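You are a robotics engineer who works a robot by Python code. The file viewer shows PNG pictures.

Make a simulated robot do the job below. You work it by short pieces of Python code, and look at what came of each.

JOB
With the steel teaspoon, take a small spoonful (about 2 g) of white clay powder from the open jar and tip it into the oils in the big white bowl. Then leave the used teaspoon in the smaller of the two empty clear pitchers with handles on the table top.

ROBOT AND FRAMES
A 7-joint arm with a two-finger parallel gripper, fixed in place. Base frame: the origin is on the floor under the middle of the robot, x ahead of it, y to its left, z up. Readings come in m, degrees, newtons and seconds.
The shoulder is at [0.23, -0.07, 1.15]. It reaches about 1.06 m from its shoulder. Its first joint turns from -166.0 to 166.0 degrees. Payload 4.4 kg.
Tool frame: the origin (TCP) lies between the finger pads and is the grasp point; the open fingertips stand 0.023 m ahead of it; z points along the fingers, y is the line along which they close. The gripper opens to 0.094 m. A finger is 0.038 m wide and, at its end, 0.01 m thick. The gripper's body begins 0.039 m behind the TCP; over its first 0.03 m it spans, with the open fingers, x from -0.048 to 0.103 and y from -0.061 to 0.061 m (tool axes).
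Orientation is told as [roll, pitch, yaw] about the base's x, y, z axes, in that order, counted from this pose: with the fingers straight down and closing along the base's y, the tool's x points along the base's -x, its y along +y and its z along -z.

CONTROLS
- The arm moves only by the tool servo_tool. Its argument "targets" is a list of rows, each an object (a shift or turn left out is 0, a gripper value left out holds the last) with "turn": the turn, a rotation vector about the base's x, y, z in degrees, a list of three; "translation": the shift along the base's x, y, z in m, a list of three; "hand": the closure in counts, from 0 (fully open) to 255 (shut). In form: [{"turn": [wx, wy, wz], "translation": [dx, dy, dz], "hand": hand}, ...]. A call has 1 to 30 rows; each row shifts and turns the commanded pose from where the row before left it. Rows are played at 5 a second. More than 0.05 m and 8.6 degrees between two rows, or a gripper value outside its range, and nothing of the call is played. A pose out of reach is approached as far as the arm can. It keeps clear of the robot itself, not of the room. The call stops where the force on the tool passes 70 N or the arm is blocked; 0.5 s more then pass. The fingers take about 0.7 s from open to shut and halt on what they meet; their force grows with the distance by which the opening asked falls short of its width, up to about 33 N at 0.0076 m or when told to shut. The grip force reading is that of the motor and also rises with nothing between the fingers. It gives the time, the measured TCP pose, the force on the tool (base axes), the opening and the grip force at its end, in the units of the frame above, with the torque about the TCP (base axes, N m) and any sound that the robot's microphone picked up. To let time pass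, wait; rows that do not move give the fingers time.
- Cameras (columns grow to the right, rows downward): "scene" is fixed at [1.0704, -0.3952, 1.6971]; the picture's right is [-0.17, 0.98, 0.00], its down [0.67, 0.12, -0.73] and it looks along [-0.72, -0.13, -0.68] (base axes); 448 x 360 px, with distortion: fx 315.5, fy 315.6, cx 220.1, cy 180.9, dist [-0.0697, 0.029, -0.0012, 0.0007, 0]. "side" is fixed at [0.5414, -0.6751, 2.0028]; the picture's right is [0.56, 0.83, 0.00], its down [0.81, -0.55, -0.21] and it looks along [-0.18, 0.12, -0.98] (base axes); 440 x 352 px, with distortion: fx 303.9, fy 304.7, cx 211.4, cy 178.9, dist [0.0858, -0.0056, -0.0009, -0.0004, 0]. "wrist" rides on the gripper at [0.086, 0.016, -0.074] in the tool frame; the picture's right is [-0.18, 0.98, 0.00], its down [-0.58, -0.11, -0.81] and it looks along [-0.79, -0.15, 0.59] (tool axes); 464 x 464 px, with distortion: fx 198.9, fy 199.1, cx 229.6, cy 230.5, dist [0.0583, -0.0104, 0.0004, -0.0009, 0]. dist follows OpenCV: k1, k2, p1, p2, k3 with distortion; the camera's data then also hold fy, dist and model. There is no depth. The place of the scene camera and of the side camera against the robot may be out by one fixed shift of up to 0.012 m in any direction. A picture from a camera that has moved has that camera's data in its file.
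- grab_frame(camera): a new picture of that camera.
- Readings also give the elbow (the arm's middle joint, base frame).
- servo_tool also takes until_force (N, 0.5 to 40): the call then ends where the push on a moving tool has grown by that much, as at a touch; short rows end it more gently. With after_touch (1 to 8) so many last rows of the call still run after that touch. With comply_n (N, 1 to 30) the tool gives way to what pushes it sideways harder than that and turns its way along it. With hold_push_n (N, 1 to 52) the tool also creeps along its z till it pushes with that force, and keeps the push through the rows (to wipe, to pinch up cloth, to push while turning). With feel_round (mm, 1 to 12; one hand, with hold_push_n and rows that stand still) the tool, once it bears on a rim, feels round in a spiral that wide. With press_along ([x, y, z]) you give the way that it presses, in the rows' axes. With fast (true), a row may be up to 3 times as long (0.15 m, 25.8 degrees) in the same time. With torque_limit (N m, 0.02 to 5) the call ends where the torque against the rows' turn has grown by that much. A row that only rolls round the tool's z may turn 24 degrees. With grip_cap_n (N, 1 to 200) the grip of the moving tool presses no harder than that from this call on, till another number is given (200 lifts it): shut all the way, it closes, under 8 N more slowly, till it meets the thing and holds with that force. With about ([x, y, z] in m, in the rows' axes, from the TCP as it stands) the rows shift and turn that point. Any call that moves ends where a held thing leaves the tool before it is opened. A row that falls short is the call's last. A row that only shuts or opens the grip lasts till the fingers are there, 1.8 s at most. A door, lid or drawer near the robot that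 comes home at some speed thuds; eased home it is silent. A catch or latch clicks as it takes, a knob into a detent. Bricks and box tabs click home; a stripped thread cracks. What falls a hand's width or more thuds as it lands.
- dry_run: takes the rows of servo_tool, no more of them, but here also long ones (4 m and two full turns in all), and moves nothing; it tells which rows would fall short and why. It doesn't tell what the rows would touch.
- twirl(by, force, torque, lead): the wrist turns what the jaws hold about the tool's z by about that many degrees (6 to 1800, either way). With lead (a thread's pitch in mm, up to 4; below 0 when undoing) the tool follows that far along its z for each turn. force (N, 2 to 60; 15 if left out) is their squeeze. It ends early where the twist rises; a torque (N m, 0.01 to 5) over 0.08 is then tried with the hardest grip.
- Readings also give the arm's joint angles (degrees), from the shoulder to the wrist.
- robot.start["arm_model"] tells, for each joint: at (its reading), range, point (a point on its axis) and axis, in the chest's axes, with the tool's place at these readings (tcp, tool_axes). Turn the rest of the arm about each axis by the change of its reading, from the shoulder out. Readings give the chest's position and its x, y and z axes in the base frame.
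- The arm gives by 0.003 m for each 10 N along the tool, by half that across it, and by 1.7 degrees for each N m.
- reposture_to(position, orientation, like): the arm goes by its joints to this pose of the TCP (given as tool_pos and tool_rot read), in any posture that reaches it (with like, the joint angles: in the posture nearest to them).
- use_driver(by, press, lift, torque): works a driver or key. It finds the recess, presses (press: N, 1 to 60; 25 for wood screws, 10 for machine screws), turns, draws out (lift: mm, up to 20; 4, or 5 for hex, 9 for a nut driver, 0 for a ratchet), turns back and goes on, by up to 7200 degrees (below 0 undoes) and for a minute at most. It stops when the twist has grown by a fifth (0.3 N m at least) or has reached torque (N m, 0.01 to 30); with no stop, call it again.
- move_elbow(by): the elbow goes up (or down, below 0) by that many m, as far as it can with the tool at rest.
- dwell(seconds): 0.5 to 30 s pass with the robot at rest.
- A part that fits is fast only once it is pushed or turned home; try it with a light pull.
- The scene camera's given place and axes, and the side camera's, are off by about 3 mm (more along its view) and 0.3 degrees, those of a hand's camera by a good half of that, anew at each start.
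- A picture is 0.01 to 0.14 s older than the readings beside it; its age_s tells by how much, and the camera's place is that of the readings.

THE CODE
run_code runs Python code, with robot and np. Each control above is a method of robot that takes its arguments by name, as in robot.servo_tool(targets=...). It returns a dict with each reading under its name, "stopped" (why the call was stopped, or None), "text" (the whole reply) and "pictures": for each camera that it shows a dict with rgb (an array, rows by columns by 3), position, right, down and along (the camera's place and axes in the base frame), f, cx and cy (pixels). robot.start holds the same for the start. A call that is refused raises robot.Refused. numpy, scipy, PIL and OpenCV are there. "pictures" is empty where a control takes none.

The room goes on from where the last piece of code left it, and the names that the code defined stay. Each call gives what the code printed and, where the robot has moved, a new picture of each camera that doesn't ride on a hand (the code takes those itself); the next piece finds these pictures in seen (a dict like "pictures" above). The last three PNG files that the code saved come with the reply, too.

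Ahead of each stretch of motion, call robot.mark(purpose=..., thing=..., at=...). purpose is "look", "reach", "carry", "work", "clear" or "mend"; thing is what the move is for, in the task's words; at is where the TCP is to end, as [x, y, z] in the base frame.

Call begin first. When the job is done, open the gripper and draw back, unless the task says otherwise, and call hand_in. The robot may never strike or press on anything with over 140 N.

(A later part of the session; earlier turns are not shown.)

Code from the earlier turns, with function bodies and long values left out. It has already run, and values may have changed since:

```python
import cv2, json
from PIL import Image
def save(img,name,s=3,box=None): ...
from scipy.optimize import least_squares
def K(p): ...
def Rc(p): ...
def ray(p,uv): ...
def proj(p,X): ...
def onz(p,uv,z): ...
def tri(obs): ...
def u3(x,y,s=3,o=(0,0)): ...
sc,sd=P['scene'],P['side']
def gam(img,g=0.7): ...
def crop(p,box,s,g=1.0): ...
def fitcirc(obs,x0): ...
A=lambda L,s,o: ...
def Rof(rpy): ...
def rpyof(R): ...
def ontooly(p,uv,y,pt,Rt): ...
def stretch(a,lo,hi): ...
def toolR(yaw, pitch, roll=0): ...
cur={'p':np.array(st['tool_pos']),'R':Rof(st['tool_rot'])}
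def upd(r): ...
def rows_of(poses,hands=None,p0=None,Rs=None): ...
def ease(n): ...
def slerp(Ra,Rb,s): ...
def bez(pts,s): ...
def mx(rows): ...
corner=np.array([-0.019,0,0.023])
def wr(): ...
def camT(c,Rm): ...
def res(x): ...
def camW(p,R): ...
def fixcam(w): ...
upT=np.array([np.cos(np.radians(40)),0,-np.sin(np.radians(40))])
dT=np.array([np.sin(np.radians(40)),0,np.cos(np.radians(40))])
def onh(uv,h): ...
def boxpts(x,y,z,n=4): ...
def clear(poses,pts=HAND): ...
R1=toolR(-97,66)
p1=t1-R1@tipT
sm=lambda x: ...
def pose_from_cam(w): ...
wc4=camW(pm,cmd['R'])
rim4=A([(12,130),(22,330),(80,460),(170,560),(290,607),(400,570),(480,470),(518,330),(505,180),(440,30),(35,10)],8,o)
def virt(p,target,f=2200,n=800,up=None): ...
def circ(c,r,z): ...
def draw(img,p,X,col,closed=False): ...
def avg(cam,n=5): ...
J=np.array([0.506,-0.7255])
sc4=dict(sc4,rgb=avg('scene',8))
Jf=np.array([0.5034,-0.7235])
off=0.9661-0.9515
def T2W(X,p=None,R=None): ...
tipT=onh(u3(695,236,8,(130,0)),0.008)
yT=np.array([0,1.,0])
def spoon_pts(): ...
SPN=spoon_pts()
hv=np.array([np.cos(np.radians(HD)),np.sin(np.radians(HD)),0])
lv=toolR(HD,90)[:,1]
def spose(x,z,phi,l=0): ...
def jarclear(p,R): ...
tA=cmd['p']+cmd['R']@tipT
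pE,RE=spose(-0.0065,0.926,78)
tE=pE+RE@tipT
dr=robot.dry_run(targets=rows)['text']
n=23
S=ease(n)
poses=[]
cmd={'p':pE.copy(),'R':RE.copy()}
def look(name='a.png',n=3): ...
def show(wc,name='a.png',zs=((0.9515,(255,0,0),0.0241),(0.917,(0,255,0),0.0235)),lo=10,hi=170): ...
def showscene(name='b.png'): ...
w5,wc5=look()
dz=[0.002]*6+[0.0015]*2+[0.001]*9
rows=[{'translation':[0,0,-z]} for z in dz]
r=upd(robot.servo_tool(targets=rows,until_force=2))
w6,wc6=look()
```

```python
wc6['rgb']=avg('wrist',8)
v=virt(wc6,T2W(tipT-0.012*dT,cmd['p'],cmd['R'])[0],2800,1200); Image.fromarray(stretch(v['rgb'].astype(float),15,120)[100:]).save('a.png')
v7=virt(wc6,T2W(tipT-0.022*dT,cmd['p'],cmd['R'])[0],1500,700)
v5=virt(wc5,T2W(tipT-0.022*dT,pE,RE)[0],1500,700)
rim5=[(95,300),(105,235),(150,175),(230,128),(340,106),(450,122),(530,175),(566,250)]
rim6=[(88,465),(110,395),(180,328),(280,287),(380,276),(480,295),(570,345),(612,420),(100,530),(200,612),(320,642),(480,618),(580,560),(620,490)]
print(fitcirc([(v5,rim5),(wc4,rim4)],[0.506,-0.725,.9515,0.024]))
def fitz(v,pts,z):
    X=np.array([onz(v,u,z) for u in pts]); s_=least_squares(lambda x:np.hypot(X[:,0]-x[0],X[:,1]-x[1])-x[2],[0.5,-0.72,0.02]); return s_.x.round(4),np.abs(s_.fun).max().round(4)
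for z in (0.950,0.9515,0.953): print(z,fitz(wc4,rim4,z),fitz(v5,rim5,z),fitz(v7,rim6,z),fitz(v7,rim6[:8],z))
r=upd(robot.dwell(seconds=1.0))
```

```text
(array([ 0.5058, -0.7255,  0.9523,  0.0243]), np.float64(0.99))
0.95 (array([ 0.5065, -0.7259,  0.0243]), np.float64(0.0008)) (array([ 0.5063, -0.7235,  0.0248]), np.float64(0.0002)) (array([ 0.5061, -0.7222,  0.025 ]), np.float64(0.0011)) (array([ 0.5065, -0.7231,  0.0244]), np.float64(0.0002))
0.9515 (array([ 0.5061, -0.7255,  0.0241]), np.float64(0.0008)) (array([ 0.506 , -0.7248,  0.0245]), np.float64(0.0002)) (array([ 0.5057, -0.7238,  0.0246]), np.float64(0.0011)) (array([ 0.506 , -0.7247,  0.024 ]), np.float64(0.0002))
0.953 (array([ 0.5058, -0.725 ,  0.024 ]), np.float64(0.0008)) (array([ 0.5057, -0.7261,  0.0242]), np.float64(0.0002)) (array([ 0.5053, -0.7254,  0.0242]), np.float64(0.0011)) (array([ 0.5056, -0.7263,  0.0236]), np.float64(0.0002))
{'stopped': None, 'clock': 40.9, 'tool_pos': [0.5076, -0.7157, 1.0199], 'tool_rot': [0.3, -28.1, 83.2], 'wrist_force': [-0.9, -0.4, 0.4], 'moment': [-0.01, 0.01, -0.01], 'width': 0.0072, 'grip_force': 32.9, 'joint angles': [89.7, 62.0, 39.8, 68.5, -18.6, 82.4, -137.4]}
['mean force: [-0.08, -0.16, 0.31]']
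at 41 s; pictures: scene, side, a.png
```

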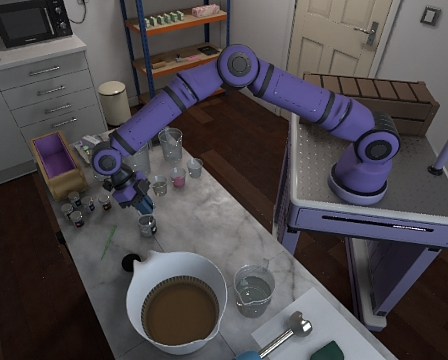

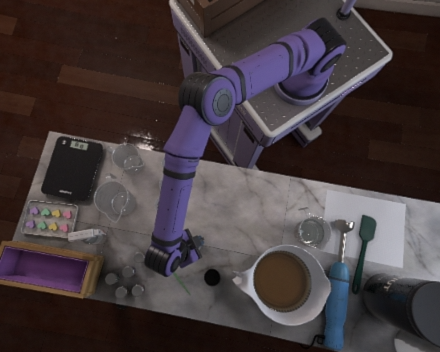

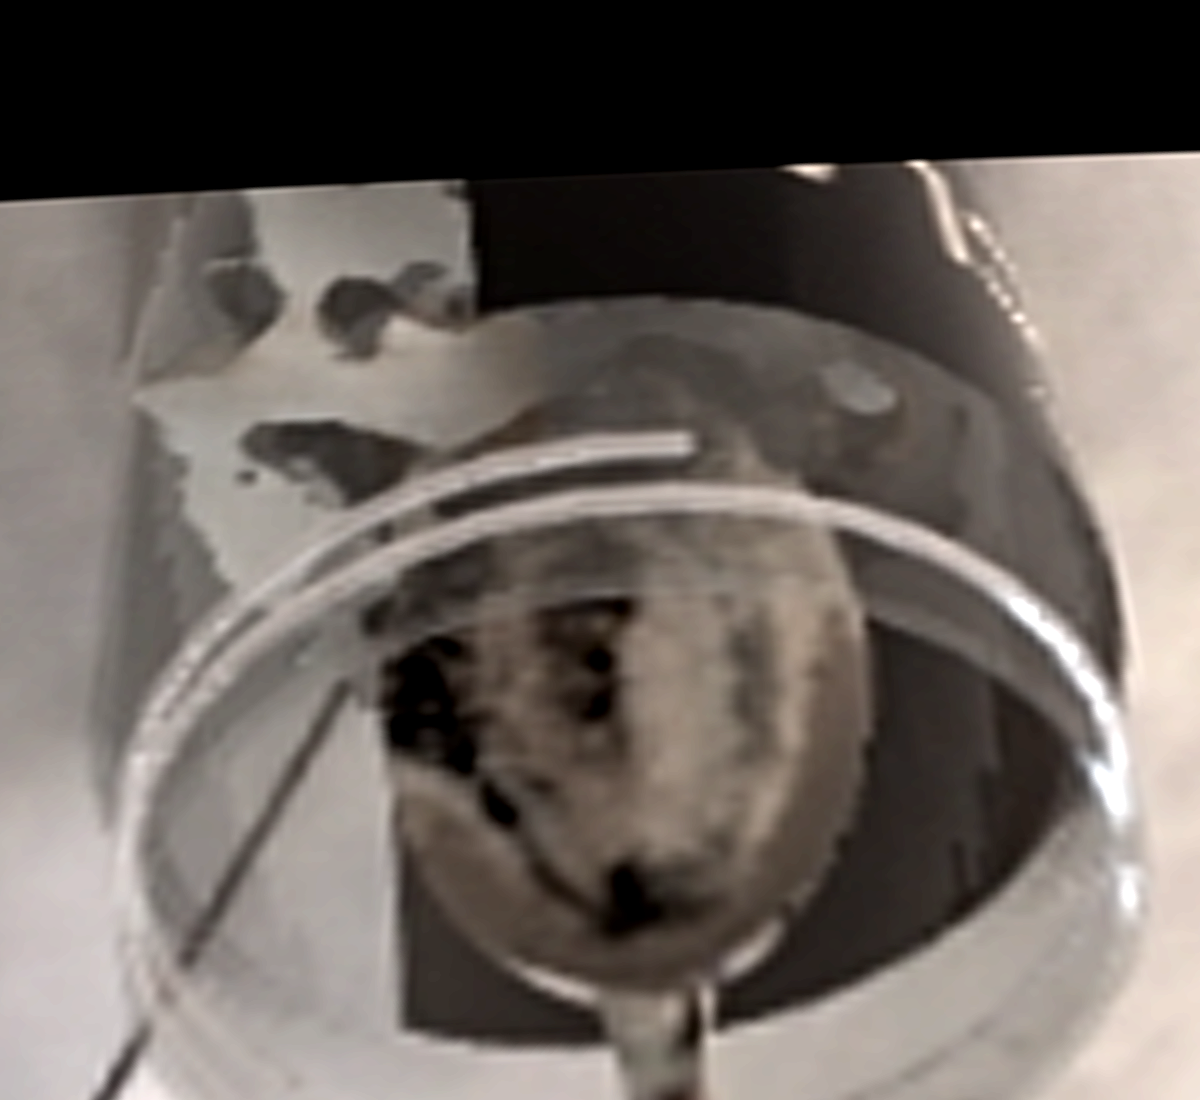

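```python
J_old=J.copy(); tnow=T2W(tipT,cmd['p'],cmd['R'])[0]
J=np.array([0.5057,-0.7248]); ZR=0.952; RI=0.0232
x0=(tnow[:2]-J)@hv[:2]; l0=(tnow[:2]-J)@lv[:2]; print(x0,l0)
from scipy.interpolate import PchipInterpolator as PI
def keypath(keys,n,eas=True):
    keys=np.array(keys,float); f=PI(keys[:,0],keys[:,1:]); S=ease(n) if eas else np.arange(1,n+1)/n
    return [spose(*f(s)) for s in S]
keys=[(0,x0,0.902,78,l0),(0.25,-0.0025,0.9028,69,l0/2),(0.5,0.003,0.9033,61,0),(0.75,0.010,0.9035,54.5,0),(1,0.0175,0.904,49,0)]
poses=keypath(keys,16)
print([round(float(jarclear(*q)[0]),4) for q in poses],clear(poses))
rows=rows_of(poses,p0=cmd['p'],Rs=cmd['R']);print(mx(rows))
robot.mark(purpose='work',thing='white clay powder in the open jar',at=[float(v) for v in poses[-1][0]])
r=upd(robot.servo_tool(targets=rows,until_force=4))
if r['stopped']: cmd={'p':cur['p'].copy(),'R':cur['R'].copy()}
else: cmd={'p':poses[-1][0].copy(),'R':poses[-1][1].copy()}
w7,wc7=look(); show(wc7,lo=10,hi=150); showscene()
```

```text
-0.005841778496872536 -0.0003830723858759752
[0.0055, 0.0052, 0.0049, 0.0047, 0.0043, 0.0043, 0.0045, 0.004, 0.0036, 0.0037, 0.0038, 0.0038, 0.0038, 0.0038, 0.0039, 0.0039] {'lye': 0.232, 'lyeh': 0.269, 'bowl': 0.087, 'spout': 0.055, 'jar': 0.024, 'small': 0.259, 'big': 0.151, 'cup1': 0.204, 'cup2': 0.141, 'cup3': 0.099, 'table': 0.083}
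(16, np.float64(0.0045), np.float64(3.07))
{'stopped': None, 'clock': 44.6, 'tool_pos': [0.5105, -0.6818, 1.0071], 'tool_rot': [-0.1, 0.8, 83.3], 'wrist_force': [-0.3, -0.6, 0.1], 'moment': [-0.01, 0.0, -0.01], 'width': 0.0072, 'grip_force': 33.5, 'joint angles': [87.3, 48.7, 33.2, 92.6, -34.0, 48.1, -123.4]}
["joints allow a turn about the tool's z of: [360.0, -70.0]"]
cmd [ 0.5113 -0.6829  1.0064] [-0.  1. 83.] cam [ 0.5092 -0.6809  1.0066] [-0.12  0.77 83.24]
at 46 s; pictures: scene, side, a.png, b.png
```

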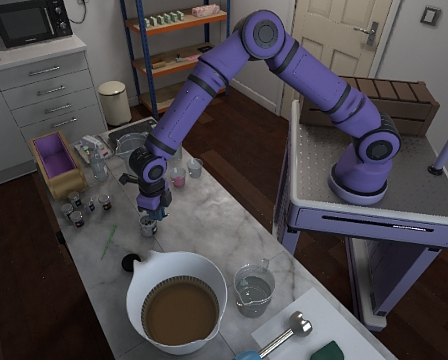

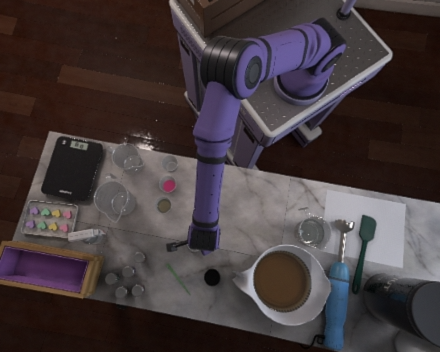

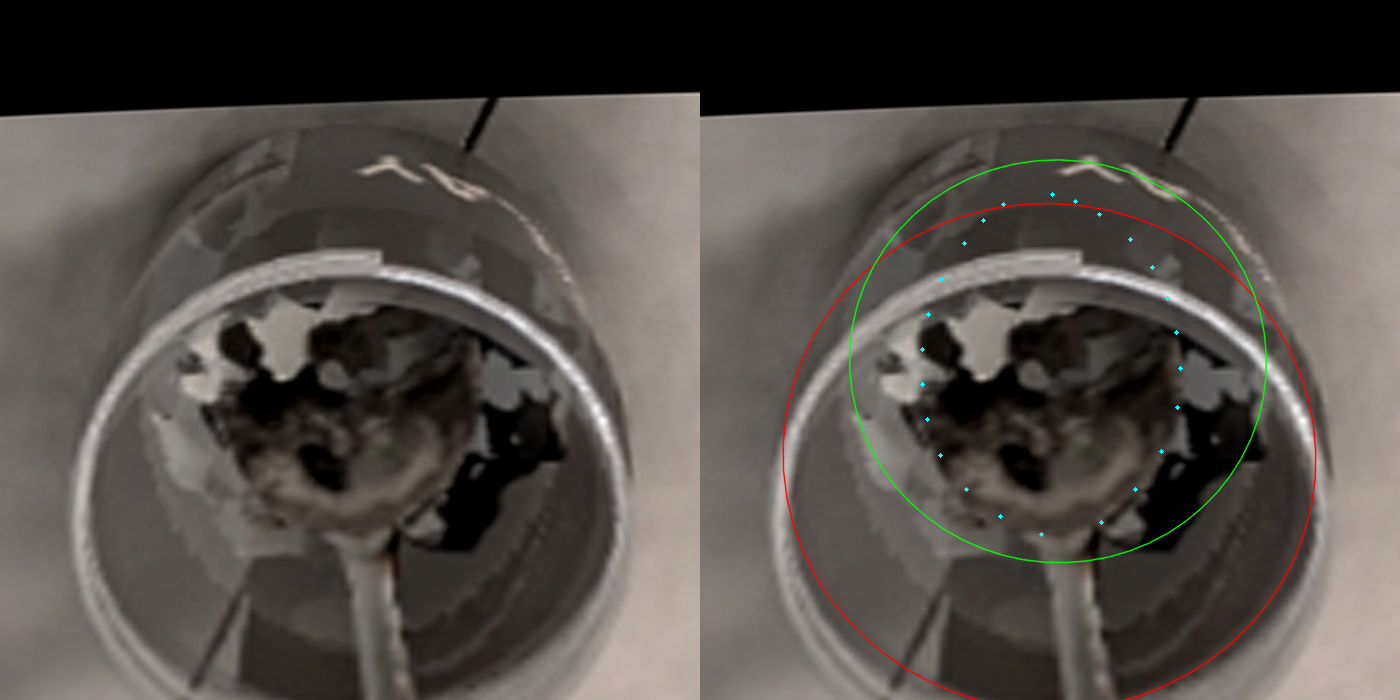

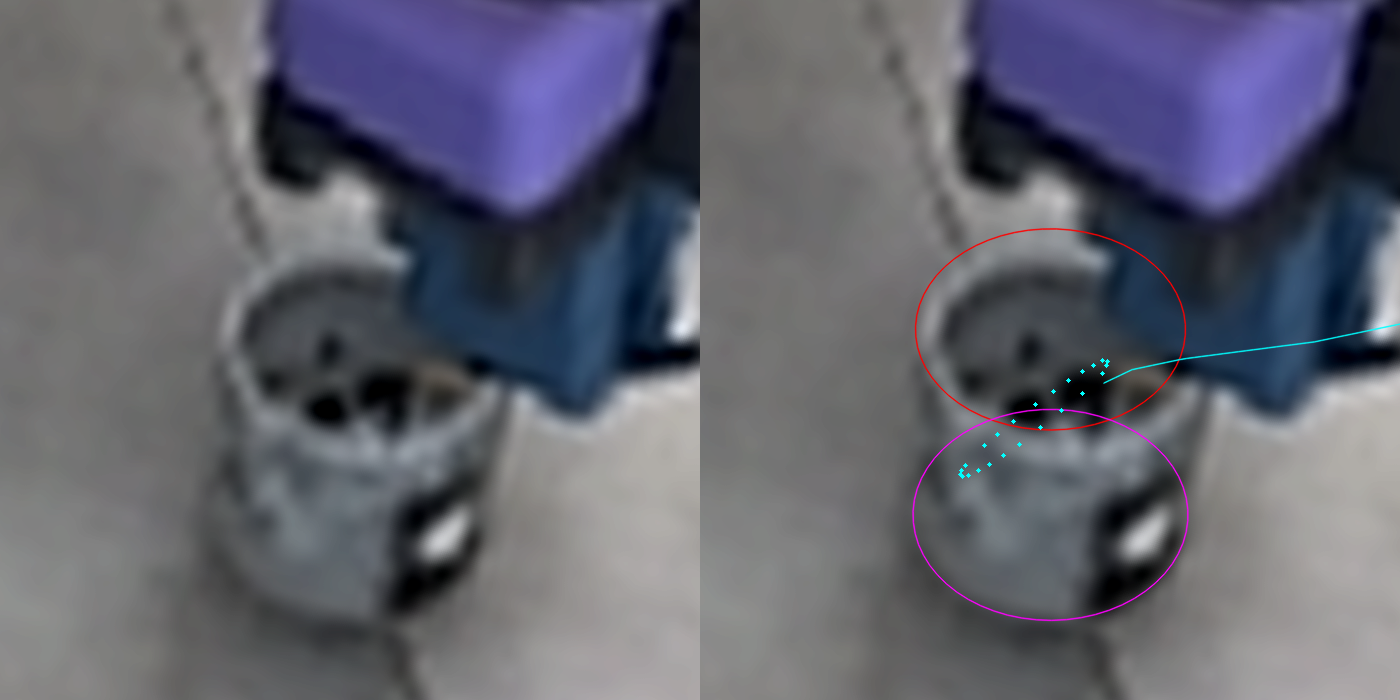

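```python
wc7['rgb']=avg('wrist',6)
v=virt(wc7,T2W(tipT-0.035*dT,cmd['p'],cmd['R'])[0],1900,1100); Image.fromarray(stretch(v['rgb'].astype(float),5,140)).save('a.png')
v8=v
s_now=dict(sc,rgb=avg('scene',6))
ims=[stretch(virt(q,[Jf[0],Jf[1],0.945],7000,650,up=[0,0,1])['rgb'].astype(float),20,150) for q in (sc4,s_now)]
Image.fromarray(np.hstack(ims)).save('b.png')
```

```text
at 53 s; pictures: a.png, b.png
```

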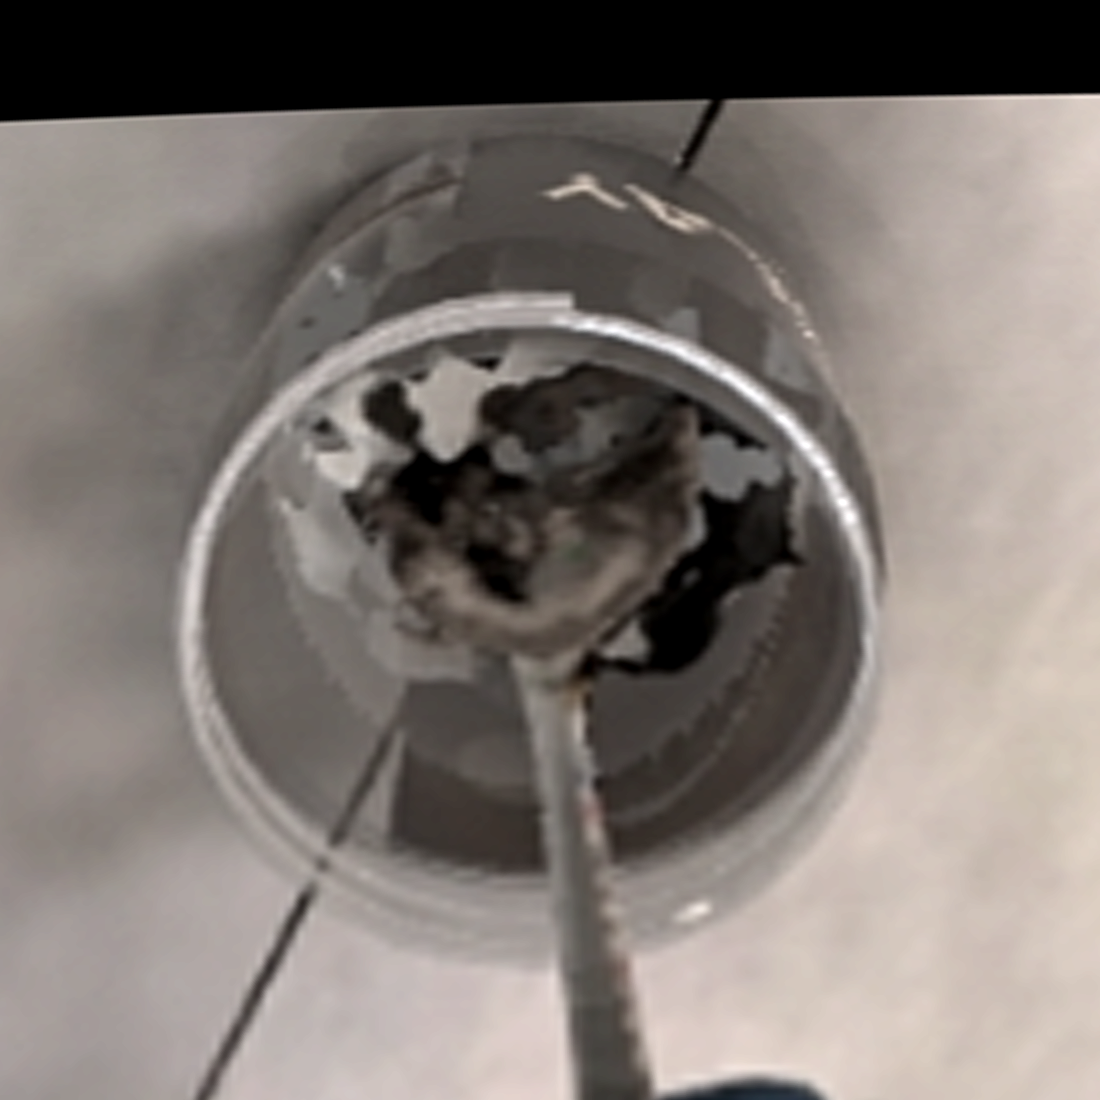

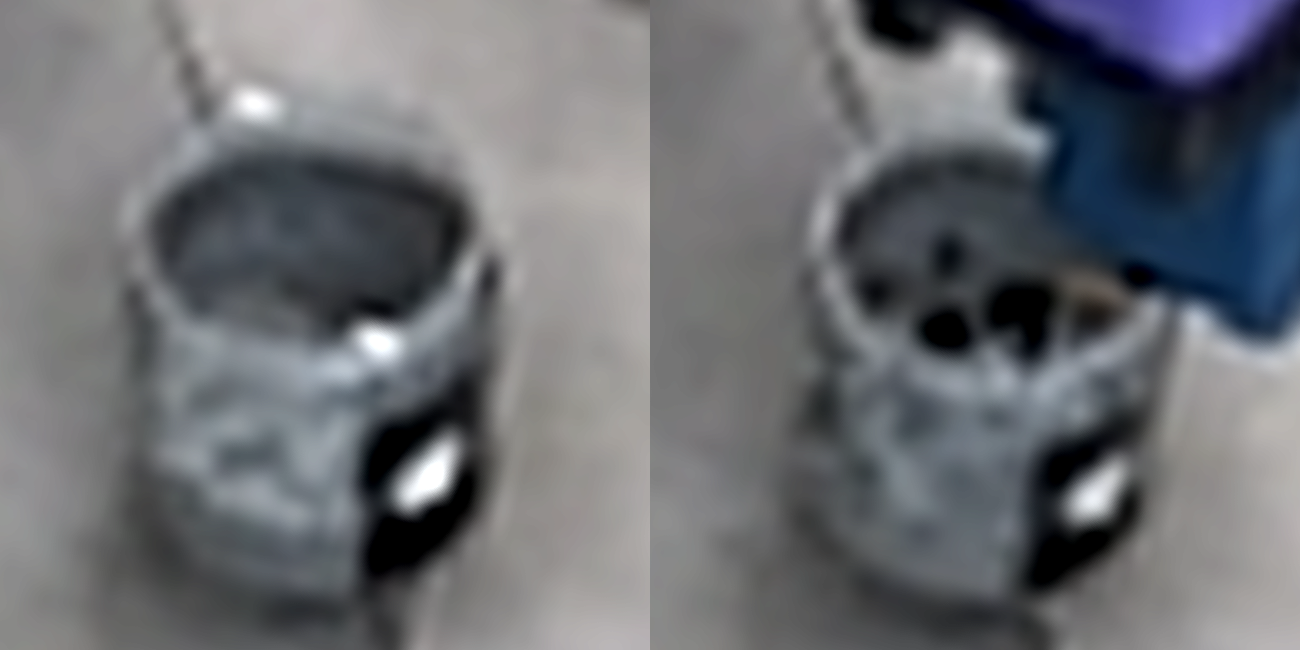

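```python
p4=(p1+np.array([0.4759,-0.6113,1.0572]))/2
vs=virt(sc4,T2W(corner+dT*0.045,p4,R1)[0]+[0,0,0.005],7000,1200,up=[0,0,1])
def prof(uv,offp):
    X=ontooly(vs,(uv[0]-offp[0],uv[1]+350-offp[1]),0.0003,p4,R1); return round(float((tipT-X)@dT)*1000,1),round(float((X-tipT)@upT)*1000,1)
for offp in ((-10,-50),(-12,-58),(-5,-39)):
    print(offp,[prof(u,offp) for u in [(213,172),(440,140),(465,140),(500,143),(540,151),(580,158),(640,172),(920,225),(1000,222),(1050,212)]])
rim7=[(190,620),(212,515),(280,415),(380,345),(500,315),(620,330),(740,385),(830,480),(872,600),(850,720),(770,830),(640,890),(480,890),(330,850),(230,755)]
for z in (0.952,0.954,0.956): print(z,fitz(v8,rim7,z))
base7=[(280,300),(350,200),(430,150),(530,132),(630,150),(720,205),(790,290)]
print('base',fitz(v8,base7,0.903))
print('jar handle pts', [( (X[:2]-J)@hv[:2]).round(4) for X in T2W(SPN[109:140:3],cmd['p'],cmd['R'])], T2W(SPN[109:140:3],cmd['p'],cmd['R'])[:,2].round(4))
```

```text
(-10, -50) [(1.9, 0.2), (46.7, 6.8), (51.2, 7.0), (57.1, 6.6), (63.4, 5.3), (69.8, 4.3), (78.9, 2.0), (121.5, -5.9), (134.5, -5.0), (143.2, -3.0)]
(-12, -58) [(1.5, -1.2), (46.4, 5.5), (50.8, 5.6), (56.7, 5.2), (63.1, 3.9), (69.5, 2.9), (78.7, 0.6), (121.2, -7.1), (134.4, -6.3), (143.0, -4.4)]
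(-5, -39) [(2.0, 2.2), (46.8, 8.8), (51.3, 8.9), (57.2, 8.5), (63.5, 7.2), (69.9, 6.2), (79.0, 3.9), (121.5, -4.0), (134.6, -3.1), (143.2, -1.2)]
0.952 (array([ 0.5069, -0.7209,  0.0235]), np.float64(0.0019))
0.954 (array([ 0.5066, -0.7216,  0.0231]), np.float64(0.0019))
0.956 (array([ 0.5063, -0.7223,  0.0228]), np.float64(0.0019))
base (array([ 0.5067, -0.7244,  0.0266]), np.float64(0.0002))
jar handle pts [np.float64(-0.0119), np.float64(-0.0131), np.float64(-0.0144), np.float64(-0.0156), np.float64(-0.0169), np.float64(-0.0181), np.float64(-0.0196), np.float64(-0.021), np.float64(-0.0225), np.float64(-0.0239), np.float64(-0.0254)] [0.9447 0.9463 0.9478 0.9494 0.951  0.9526 0.9539 0.9553 0.9567 0.9581
 0.9595]
at 53 s; pictures: none, as the robot has not moved
```

```python
keys=[(0,0.0175,0.904,49,0),(0.3,0.0182,0.911,44.5,0),(0.65,0.0185,0.920,37.5,0),(1,0.0185,0.929,30,0)]
poses=keypath(keys,15)
print([round(float(jarclear(*q)[0]),4) for q in poses],clear(poses))
rows=rows_of(poses,p0=cmd['p'],Rs=cmd['R']);print(mx(rows))
robot.mark(purpose='work',thing='white clay powder in the open jar',at=[float(v) for v in poses[-1][0]])
r=upd(robot.servo_tool(targets=rows,until_force=4))
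if r['stopped']: cmd={'p':cur['p'].copy(),'R':cur['R'].copy()}
else: cmd={'p':poses[-1][0].copy(),'R':poses[-1][1].copy()}
w8,wc8=look(); show(wc8,lo=5,hi=150); showscene()
```

```text
[0.004, 0.004, 0.0042, 0.0045, 0.0046, 0.0046, 0.0046, 0.0045, 0.0045, 0.0045, 0.0045, 0.0042, 0.0041, 0.0041, 0.004] {'lye': 0.176, 'lyeh': 0.206, 'bowl': 0.064, 'spout': 0.055, 'jar': 0.024, 'small': 0.268, 'big': 0.179, 'cup1': 0.204, 'cup2': 0.141, 'cup3': 0.115, 'table': 0.078}
(15, np.float64(0.0034), np.float64(2.17))
{'stopped': None, 'clock': 56.1, 'tool_pos': [0.5152, -0.6545, 1.0066], 'tool_rot': [-0.1, 19.5, 83.2], 'wrist_force': [-0.4, -0.9, -1.1], 'moment': [0.0, -0.02, 0.0], 'width': 0.0072, 'grip_force': 33.3, 'joint angles': [74.0, 40.0, 17.3, 105.8, -51.8, 28.2, -100.5]}
["joints allow a turn about the tool's z of: [360.0, -80.0]"]
cmd [ 0.5148 -0.654   1.0063] [ 0. 20. 83.] cam [ 0.5142 -0.6534  1.0062] [-0.15 19.56 83.12]
at 56 s; pictures: scene, side, a.png, b.png
```

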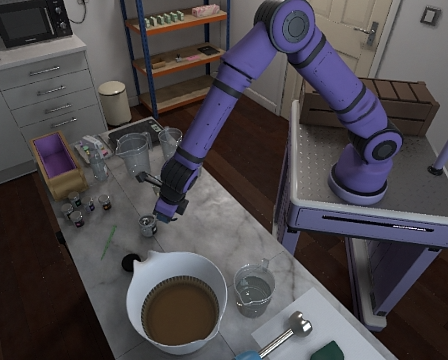

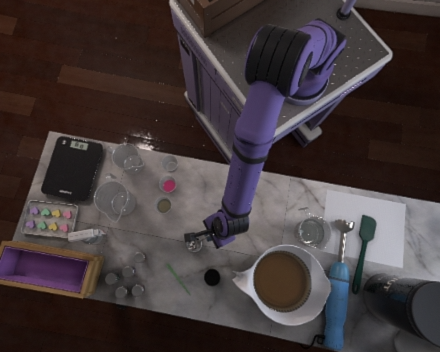

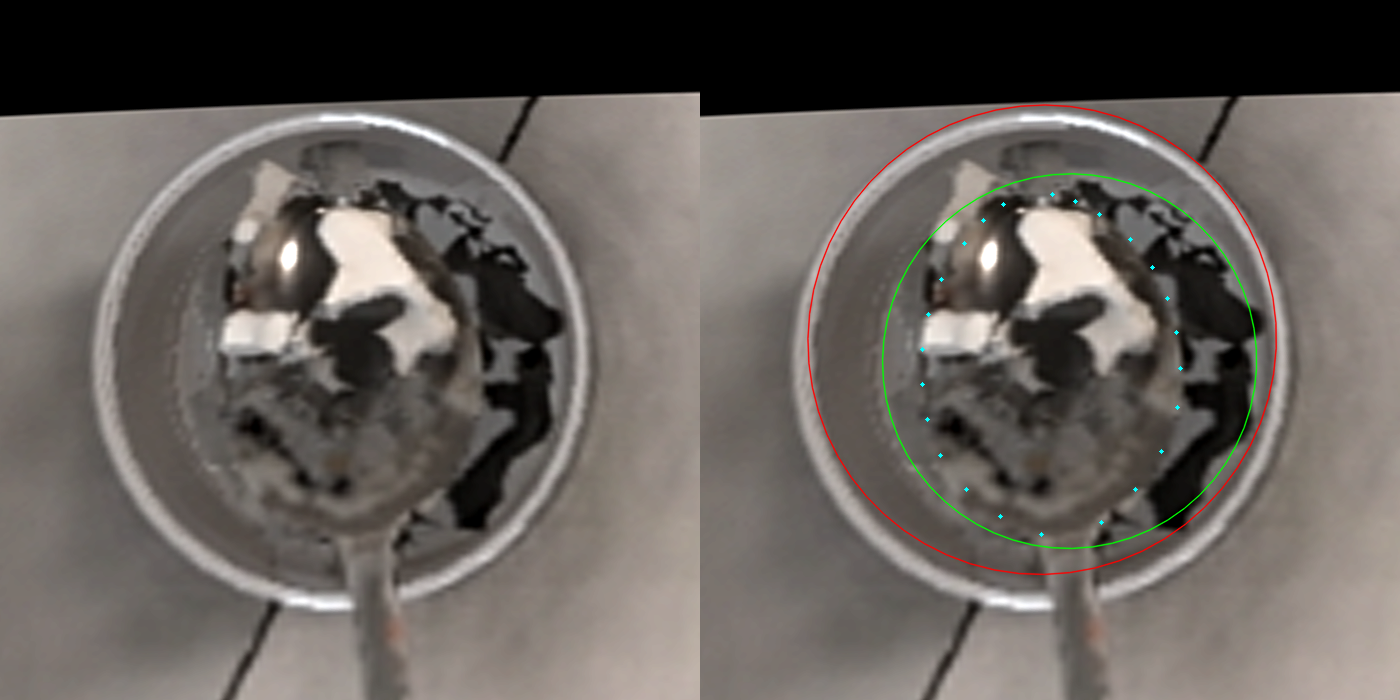

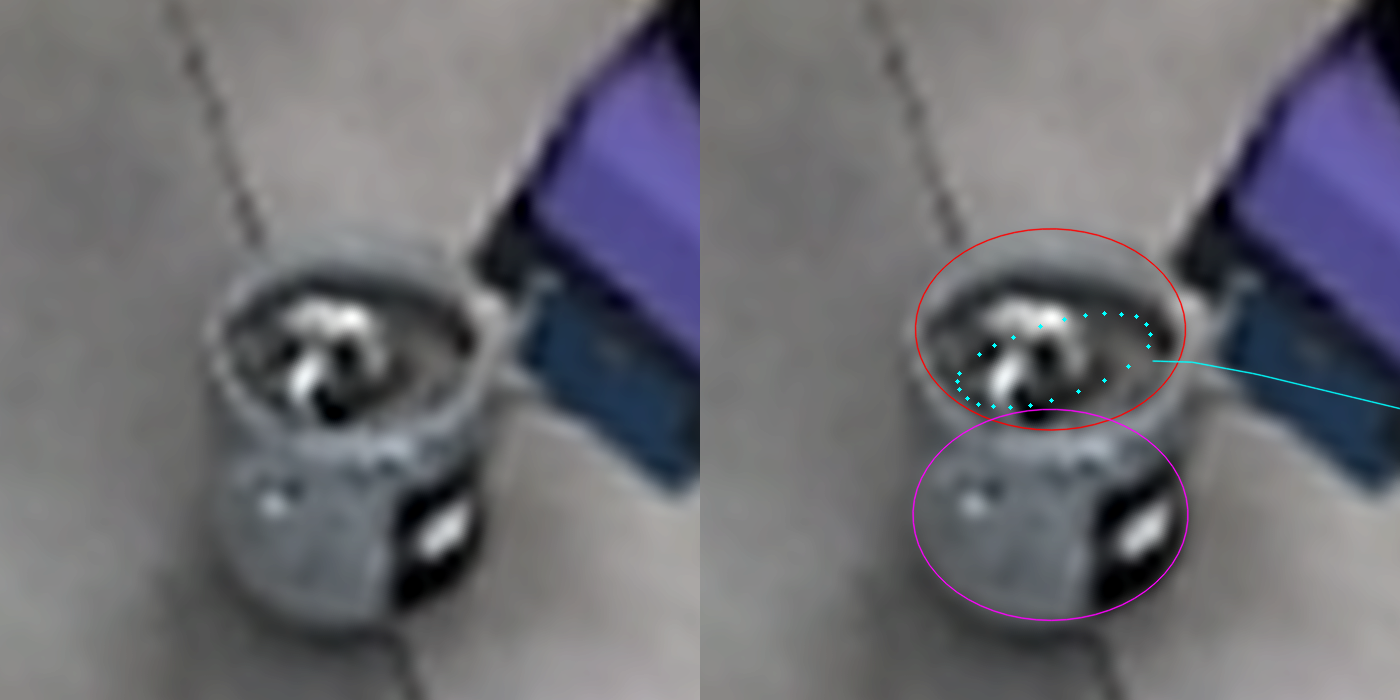

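```python
wc8['rgb']=avg('wrist',8)
v=virt(wc8,T2W(tipT-0.02*dT,cmd['p'],cmd['R'])[0],3000,1100); Image.fromarray(gam(v['rgb'],0.7)).save('a.png')
v9=virt(wc8,T2W(tipT-0.022*dT,cmd['p'],cmd['R'])[0],1500,700)
rim8=[(103,370),(130,250),(220,155),(345,118),(470,150),(555,230),(586,350),(555,480),(460,575),(340,603),(220,572),(135,485)]
for z in (0.952,0.954): print(fitz(v9,rim8,z))
sdn=dict(sd,rgb=avg('side',5)); s_now=dict(sc,rgb=avg('scene',5))
Image.fromarray(np.hstack([gam(virt(q,[Jf[0],Jf[1],0.945],8000,650,up=u)['rgb'],.7) for q,u in ((s_now,[0,0,1]),(sdn,[-1,0,0]))])).save('b.png')
```

```text
(array([ 0.506 , -0.7226,  0.0249]), np.float64(0.0003))
(array([ 0.5058, -0.7224,  0.0245]), np.float64(0.0003))
at 56 s; pictures: a.png, b.png
```

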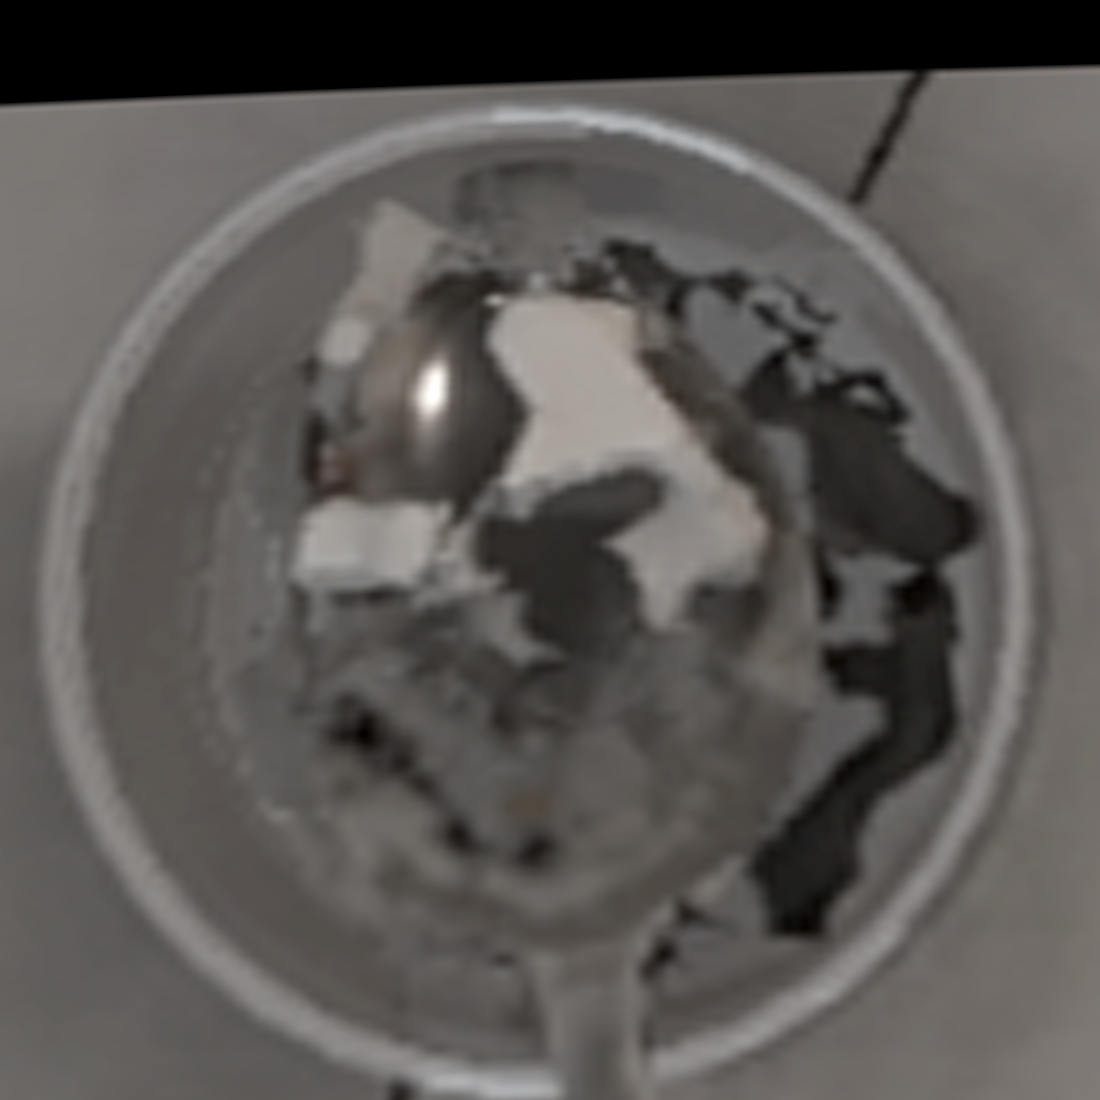

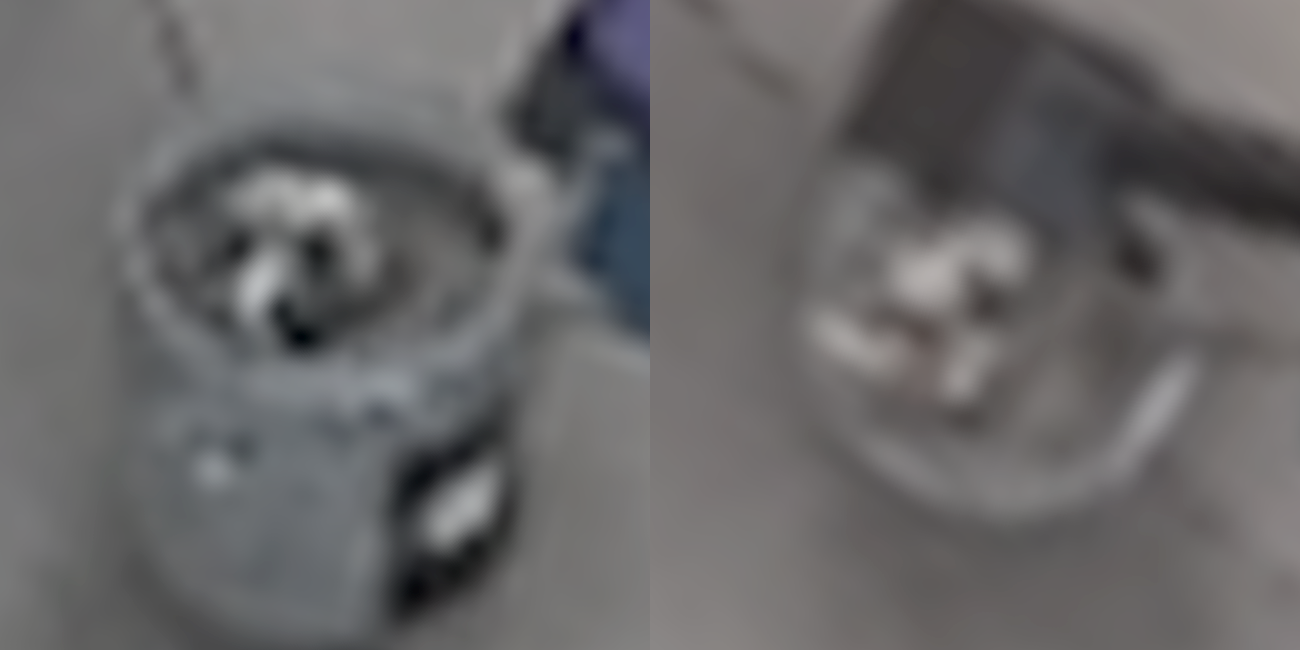

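```python
tnow=T2W(tipT,cmd['p'],cmd['R'])[0]
J=np.array([0.506,-0.7226]); ZR=0.9525
x0=(tnow[:2]-J)@hv[:2]; l0=(tnow[:2]-J)@lv[:2]; print(x0,l0)
keys=[(0,x0,0.929,30,l0),(0.25,0.0198,0.938,23,0),(0.5,0.0195,0.948,14,0),(0.75,0.0195,0.958,5,0),(1,0.0195,0.968,-4,0)]
poses=keypath(keys,15)
print([round(float(jarclear(*q)[0]),4) for q in poses],clear(poses))
rows=rows_of(poses,p0=cmd['p'],Rs=cmd['R']);print(mx(rows), robot.dry_run(targets=rows)['text'])
robot.mark(purpose='work',thing='white clay powder in the open jar',at=[float(v) for v in poses[-1][0]])
r=upd(robot.servo_tool(targets=rows))
if r['stopped']: cmd={'p':cur['p'].copy(),'R':cur['R'].copy()}
else: cmd={'p':poses[-1][0].copy(),'R':poses[-1][1].copy()}
w9,wc9=look(n=6)
v=virt(wc9,T2W(tipT-0.022*dT,cmd['p'],cmd['R'])[0],3000,1100); Image.fromarray(gam(v['rgb'],0.7)).save('a.png')
sd9=dict(sd,rgb=avg('side',6)); sc9=dict(sc,rgb=avg('scene',6))
Image.fromarray(np.hstack([gam(virt(q,[Jf[0],Jf[1],0.975],8000,650,up=u)['rgb'],.7) for q,u in ((sc9,[0,0,1]),(sd9,[-1,0,0]))])).save('b.png')
```

```text
0.02072016233663237 2.9651290001002224e-05
[0.0023, 0.0025, 0.0027, 0.003, 0.0032, 0.0033, 0.0035, 0.0035, 0.0039, 0.0062, 0.0089, 0.0099, 0.0106, 0.0111, 0.0113] {'lye': 0.056, 'lyeh': 0.063, 'bowl': 0.05, 'spout': 0.055, 'jar': 0.036, 'small': 0.283, 'big': 0.21, 'cup1': 0.207, 'cup2': 0.154, 'cup3': 0.14, 'table': 0.053}
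(15, np.float64(0.0048), np.float64(3.81)) every row is in reach
{'stopped': None, 'clock': 59.6, 'tool_pos': [0.5184, -0.6249, 0.9826], 'tool_rot': [0.3, 53.9, 83.4], 'wrist_force': [0.0, -0.5, -0.5], 'moment': [0.02, 0.01, 0.0], 'width': 0.0072, 'grip_force': 33.0, 'joint angles': [45.3, 42.5, -10.0, 119.8, -125.1, 36.8, -13.6]}
["joints allow a turn about the tool's z of: [270.0, -210.0]"]
cmd [ 0.5184 -0.6252  0.9819] [ 0. 54. 83.] cam [ 0.5181 -0.6242  0.9815] [ 0.39 53.64 83.37]
at 60 s; pictures: scene, side, a.png, b.png
```

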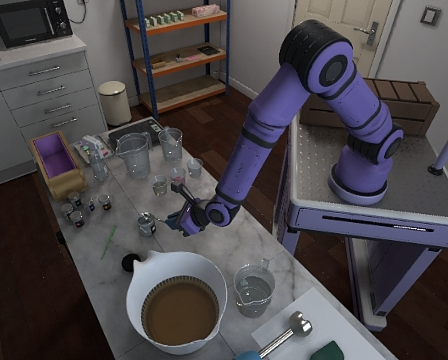

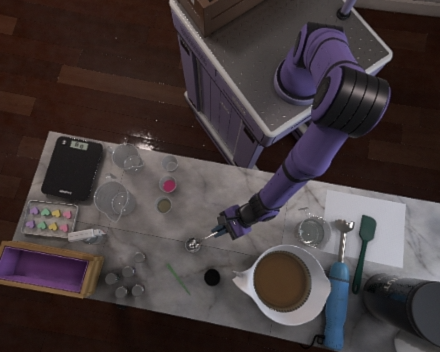

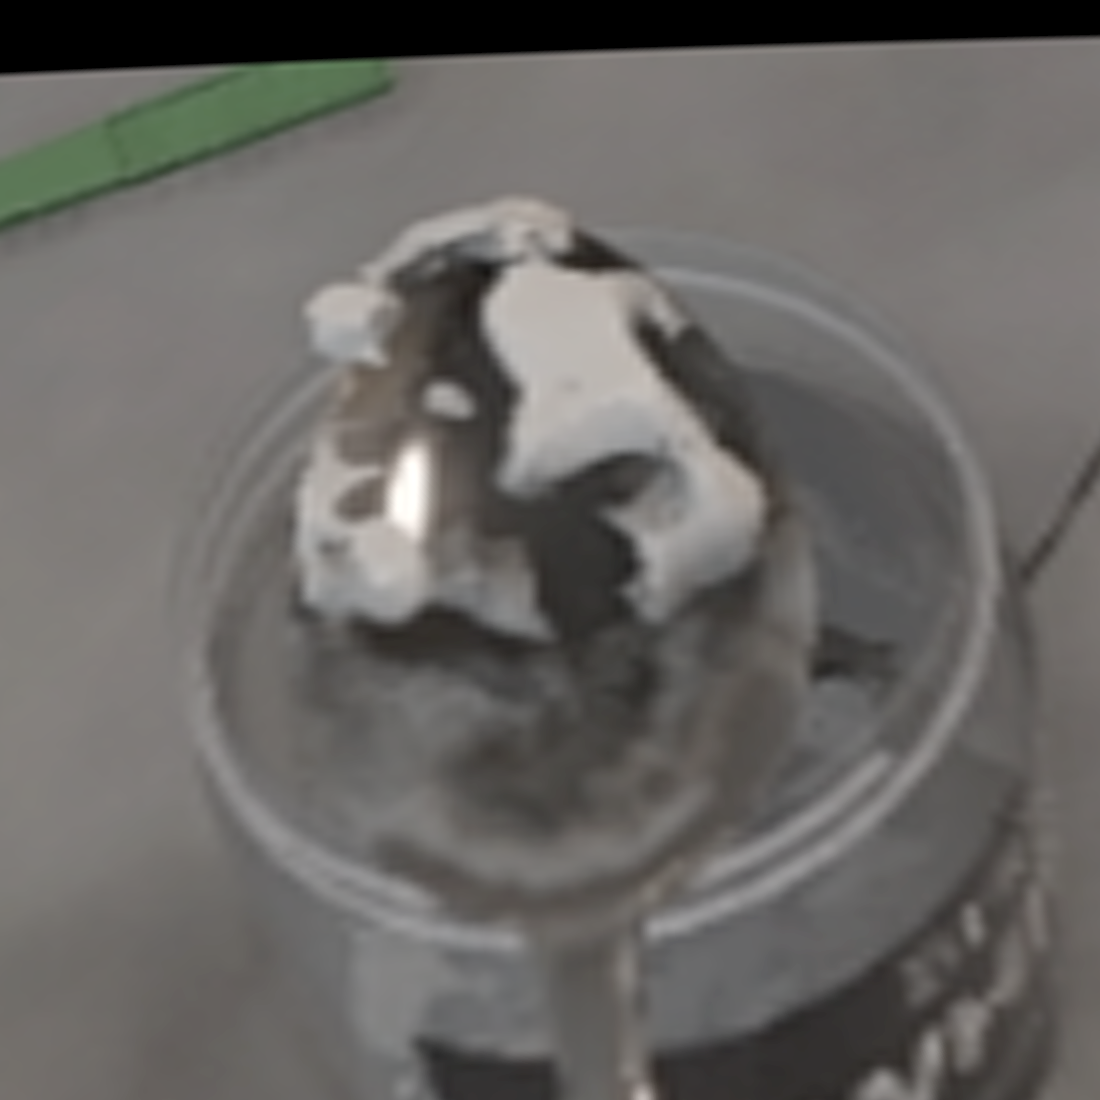

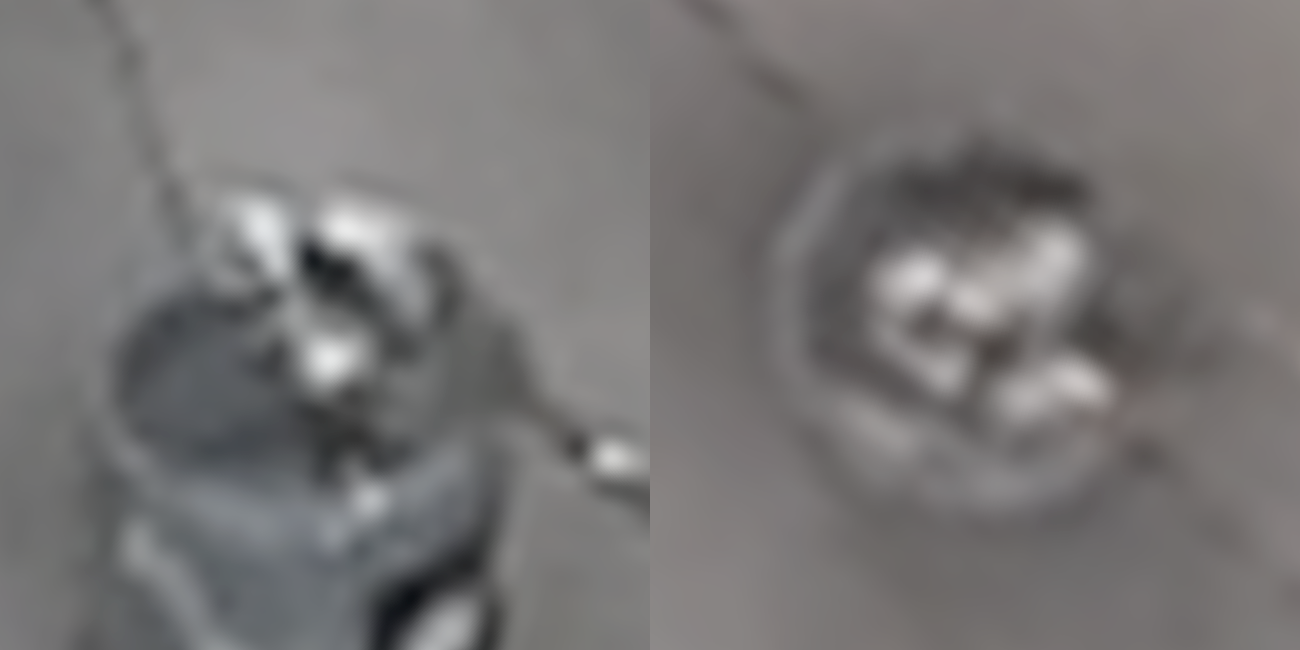

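```python
def ortho(p,pT,RT_,h=0.0,shift=(0,0,0),n=700,ext=0.07):
    g=np.mgrid[0:n,0:n]; s=(g[0]/n)*ext-0.01; l=(g[1]/n-0.5)*ext
    X=tipT-s[...,None]*dT+l[...,None]*yT+(0.11*s+h)[...,None]*upT
    uv=proj(p,T2W(X.reshape(-1,3),pT,RT_)+np.array(shift)).reshape(n,n,2).astype(np.float32)
    im=cv2.remap(np.asarray(p['rgb']),uv[...,0],uv[...,1],cv2.INTER_LANCZOS4); return np.ascontiguousarray(im)
def outline(im,n=700,ext=0.07):
    Q=SPN[:108].reshape(12,9,3); Q=np.vstack([Q[:,0],Q[::-1,8]])-tipT
    pts=np.c_[((Q@yT)/ext+0.5)*n,((-(Q@dT))+0.01)/ext*n]; cv2.polylines(im,[pts.astype(np.int32)],True,(0,255,255),1); return im
sd9=dict(sd,rgb=avg('side',16)); sc9=dict(sc,rgb=avg('scene',16))
o_=np.array([Jf[0]-0.506,Jf[1]+0.7255,0.012])
ims=[outline(stretch(ortho(q,cmd['p'],cmd['R'],0,sh,500).astype(float),20,190),500) for q,sh in ((wc9,(0,0,0)),(sd9,o_),(sc9,o_))]
Image.fromarray(np.hstack(ims)).save('a.png')
Image.fromarray(np.hstack([cv2.resize(stretch(sd9['rgb'][230:256,182:222].astype(float),20,190),None,fx=20,fy=20,interpolation=cv2.INTER_NEAREST),cv2.resize(stretch(sc9['rgb'][206:232,134:174].astype(float),20,190),None,fx=20,fy=20,interpolation=cv2.INTER_NEAREST)])).save('b.png')
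Image.fromarray(cv2.resize(stretch(wc9['rgb'][10:115,185:260].astype(float),10,190),None,fx=11,fy=11,interpolation=cv2.INTER_LANCZOS4)).save('c.png')
```

```text
at 60 s; pictures: a.png, b.png, c.png
```

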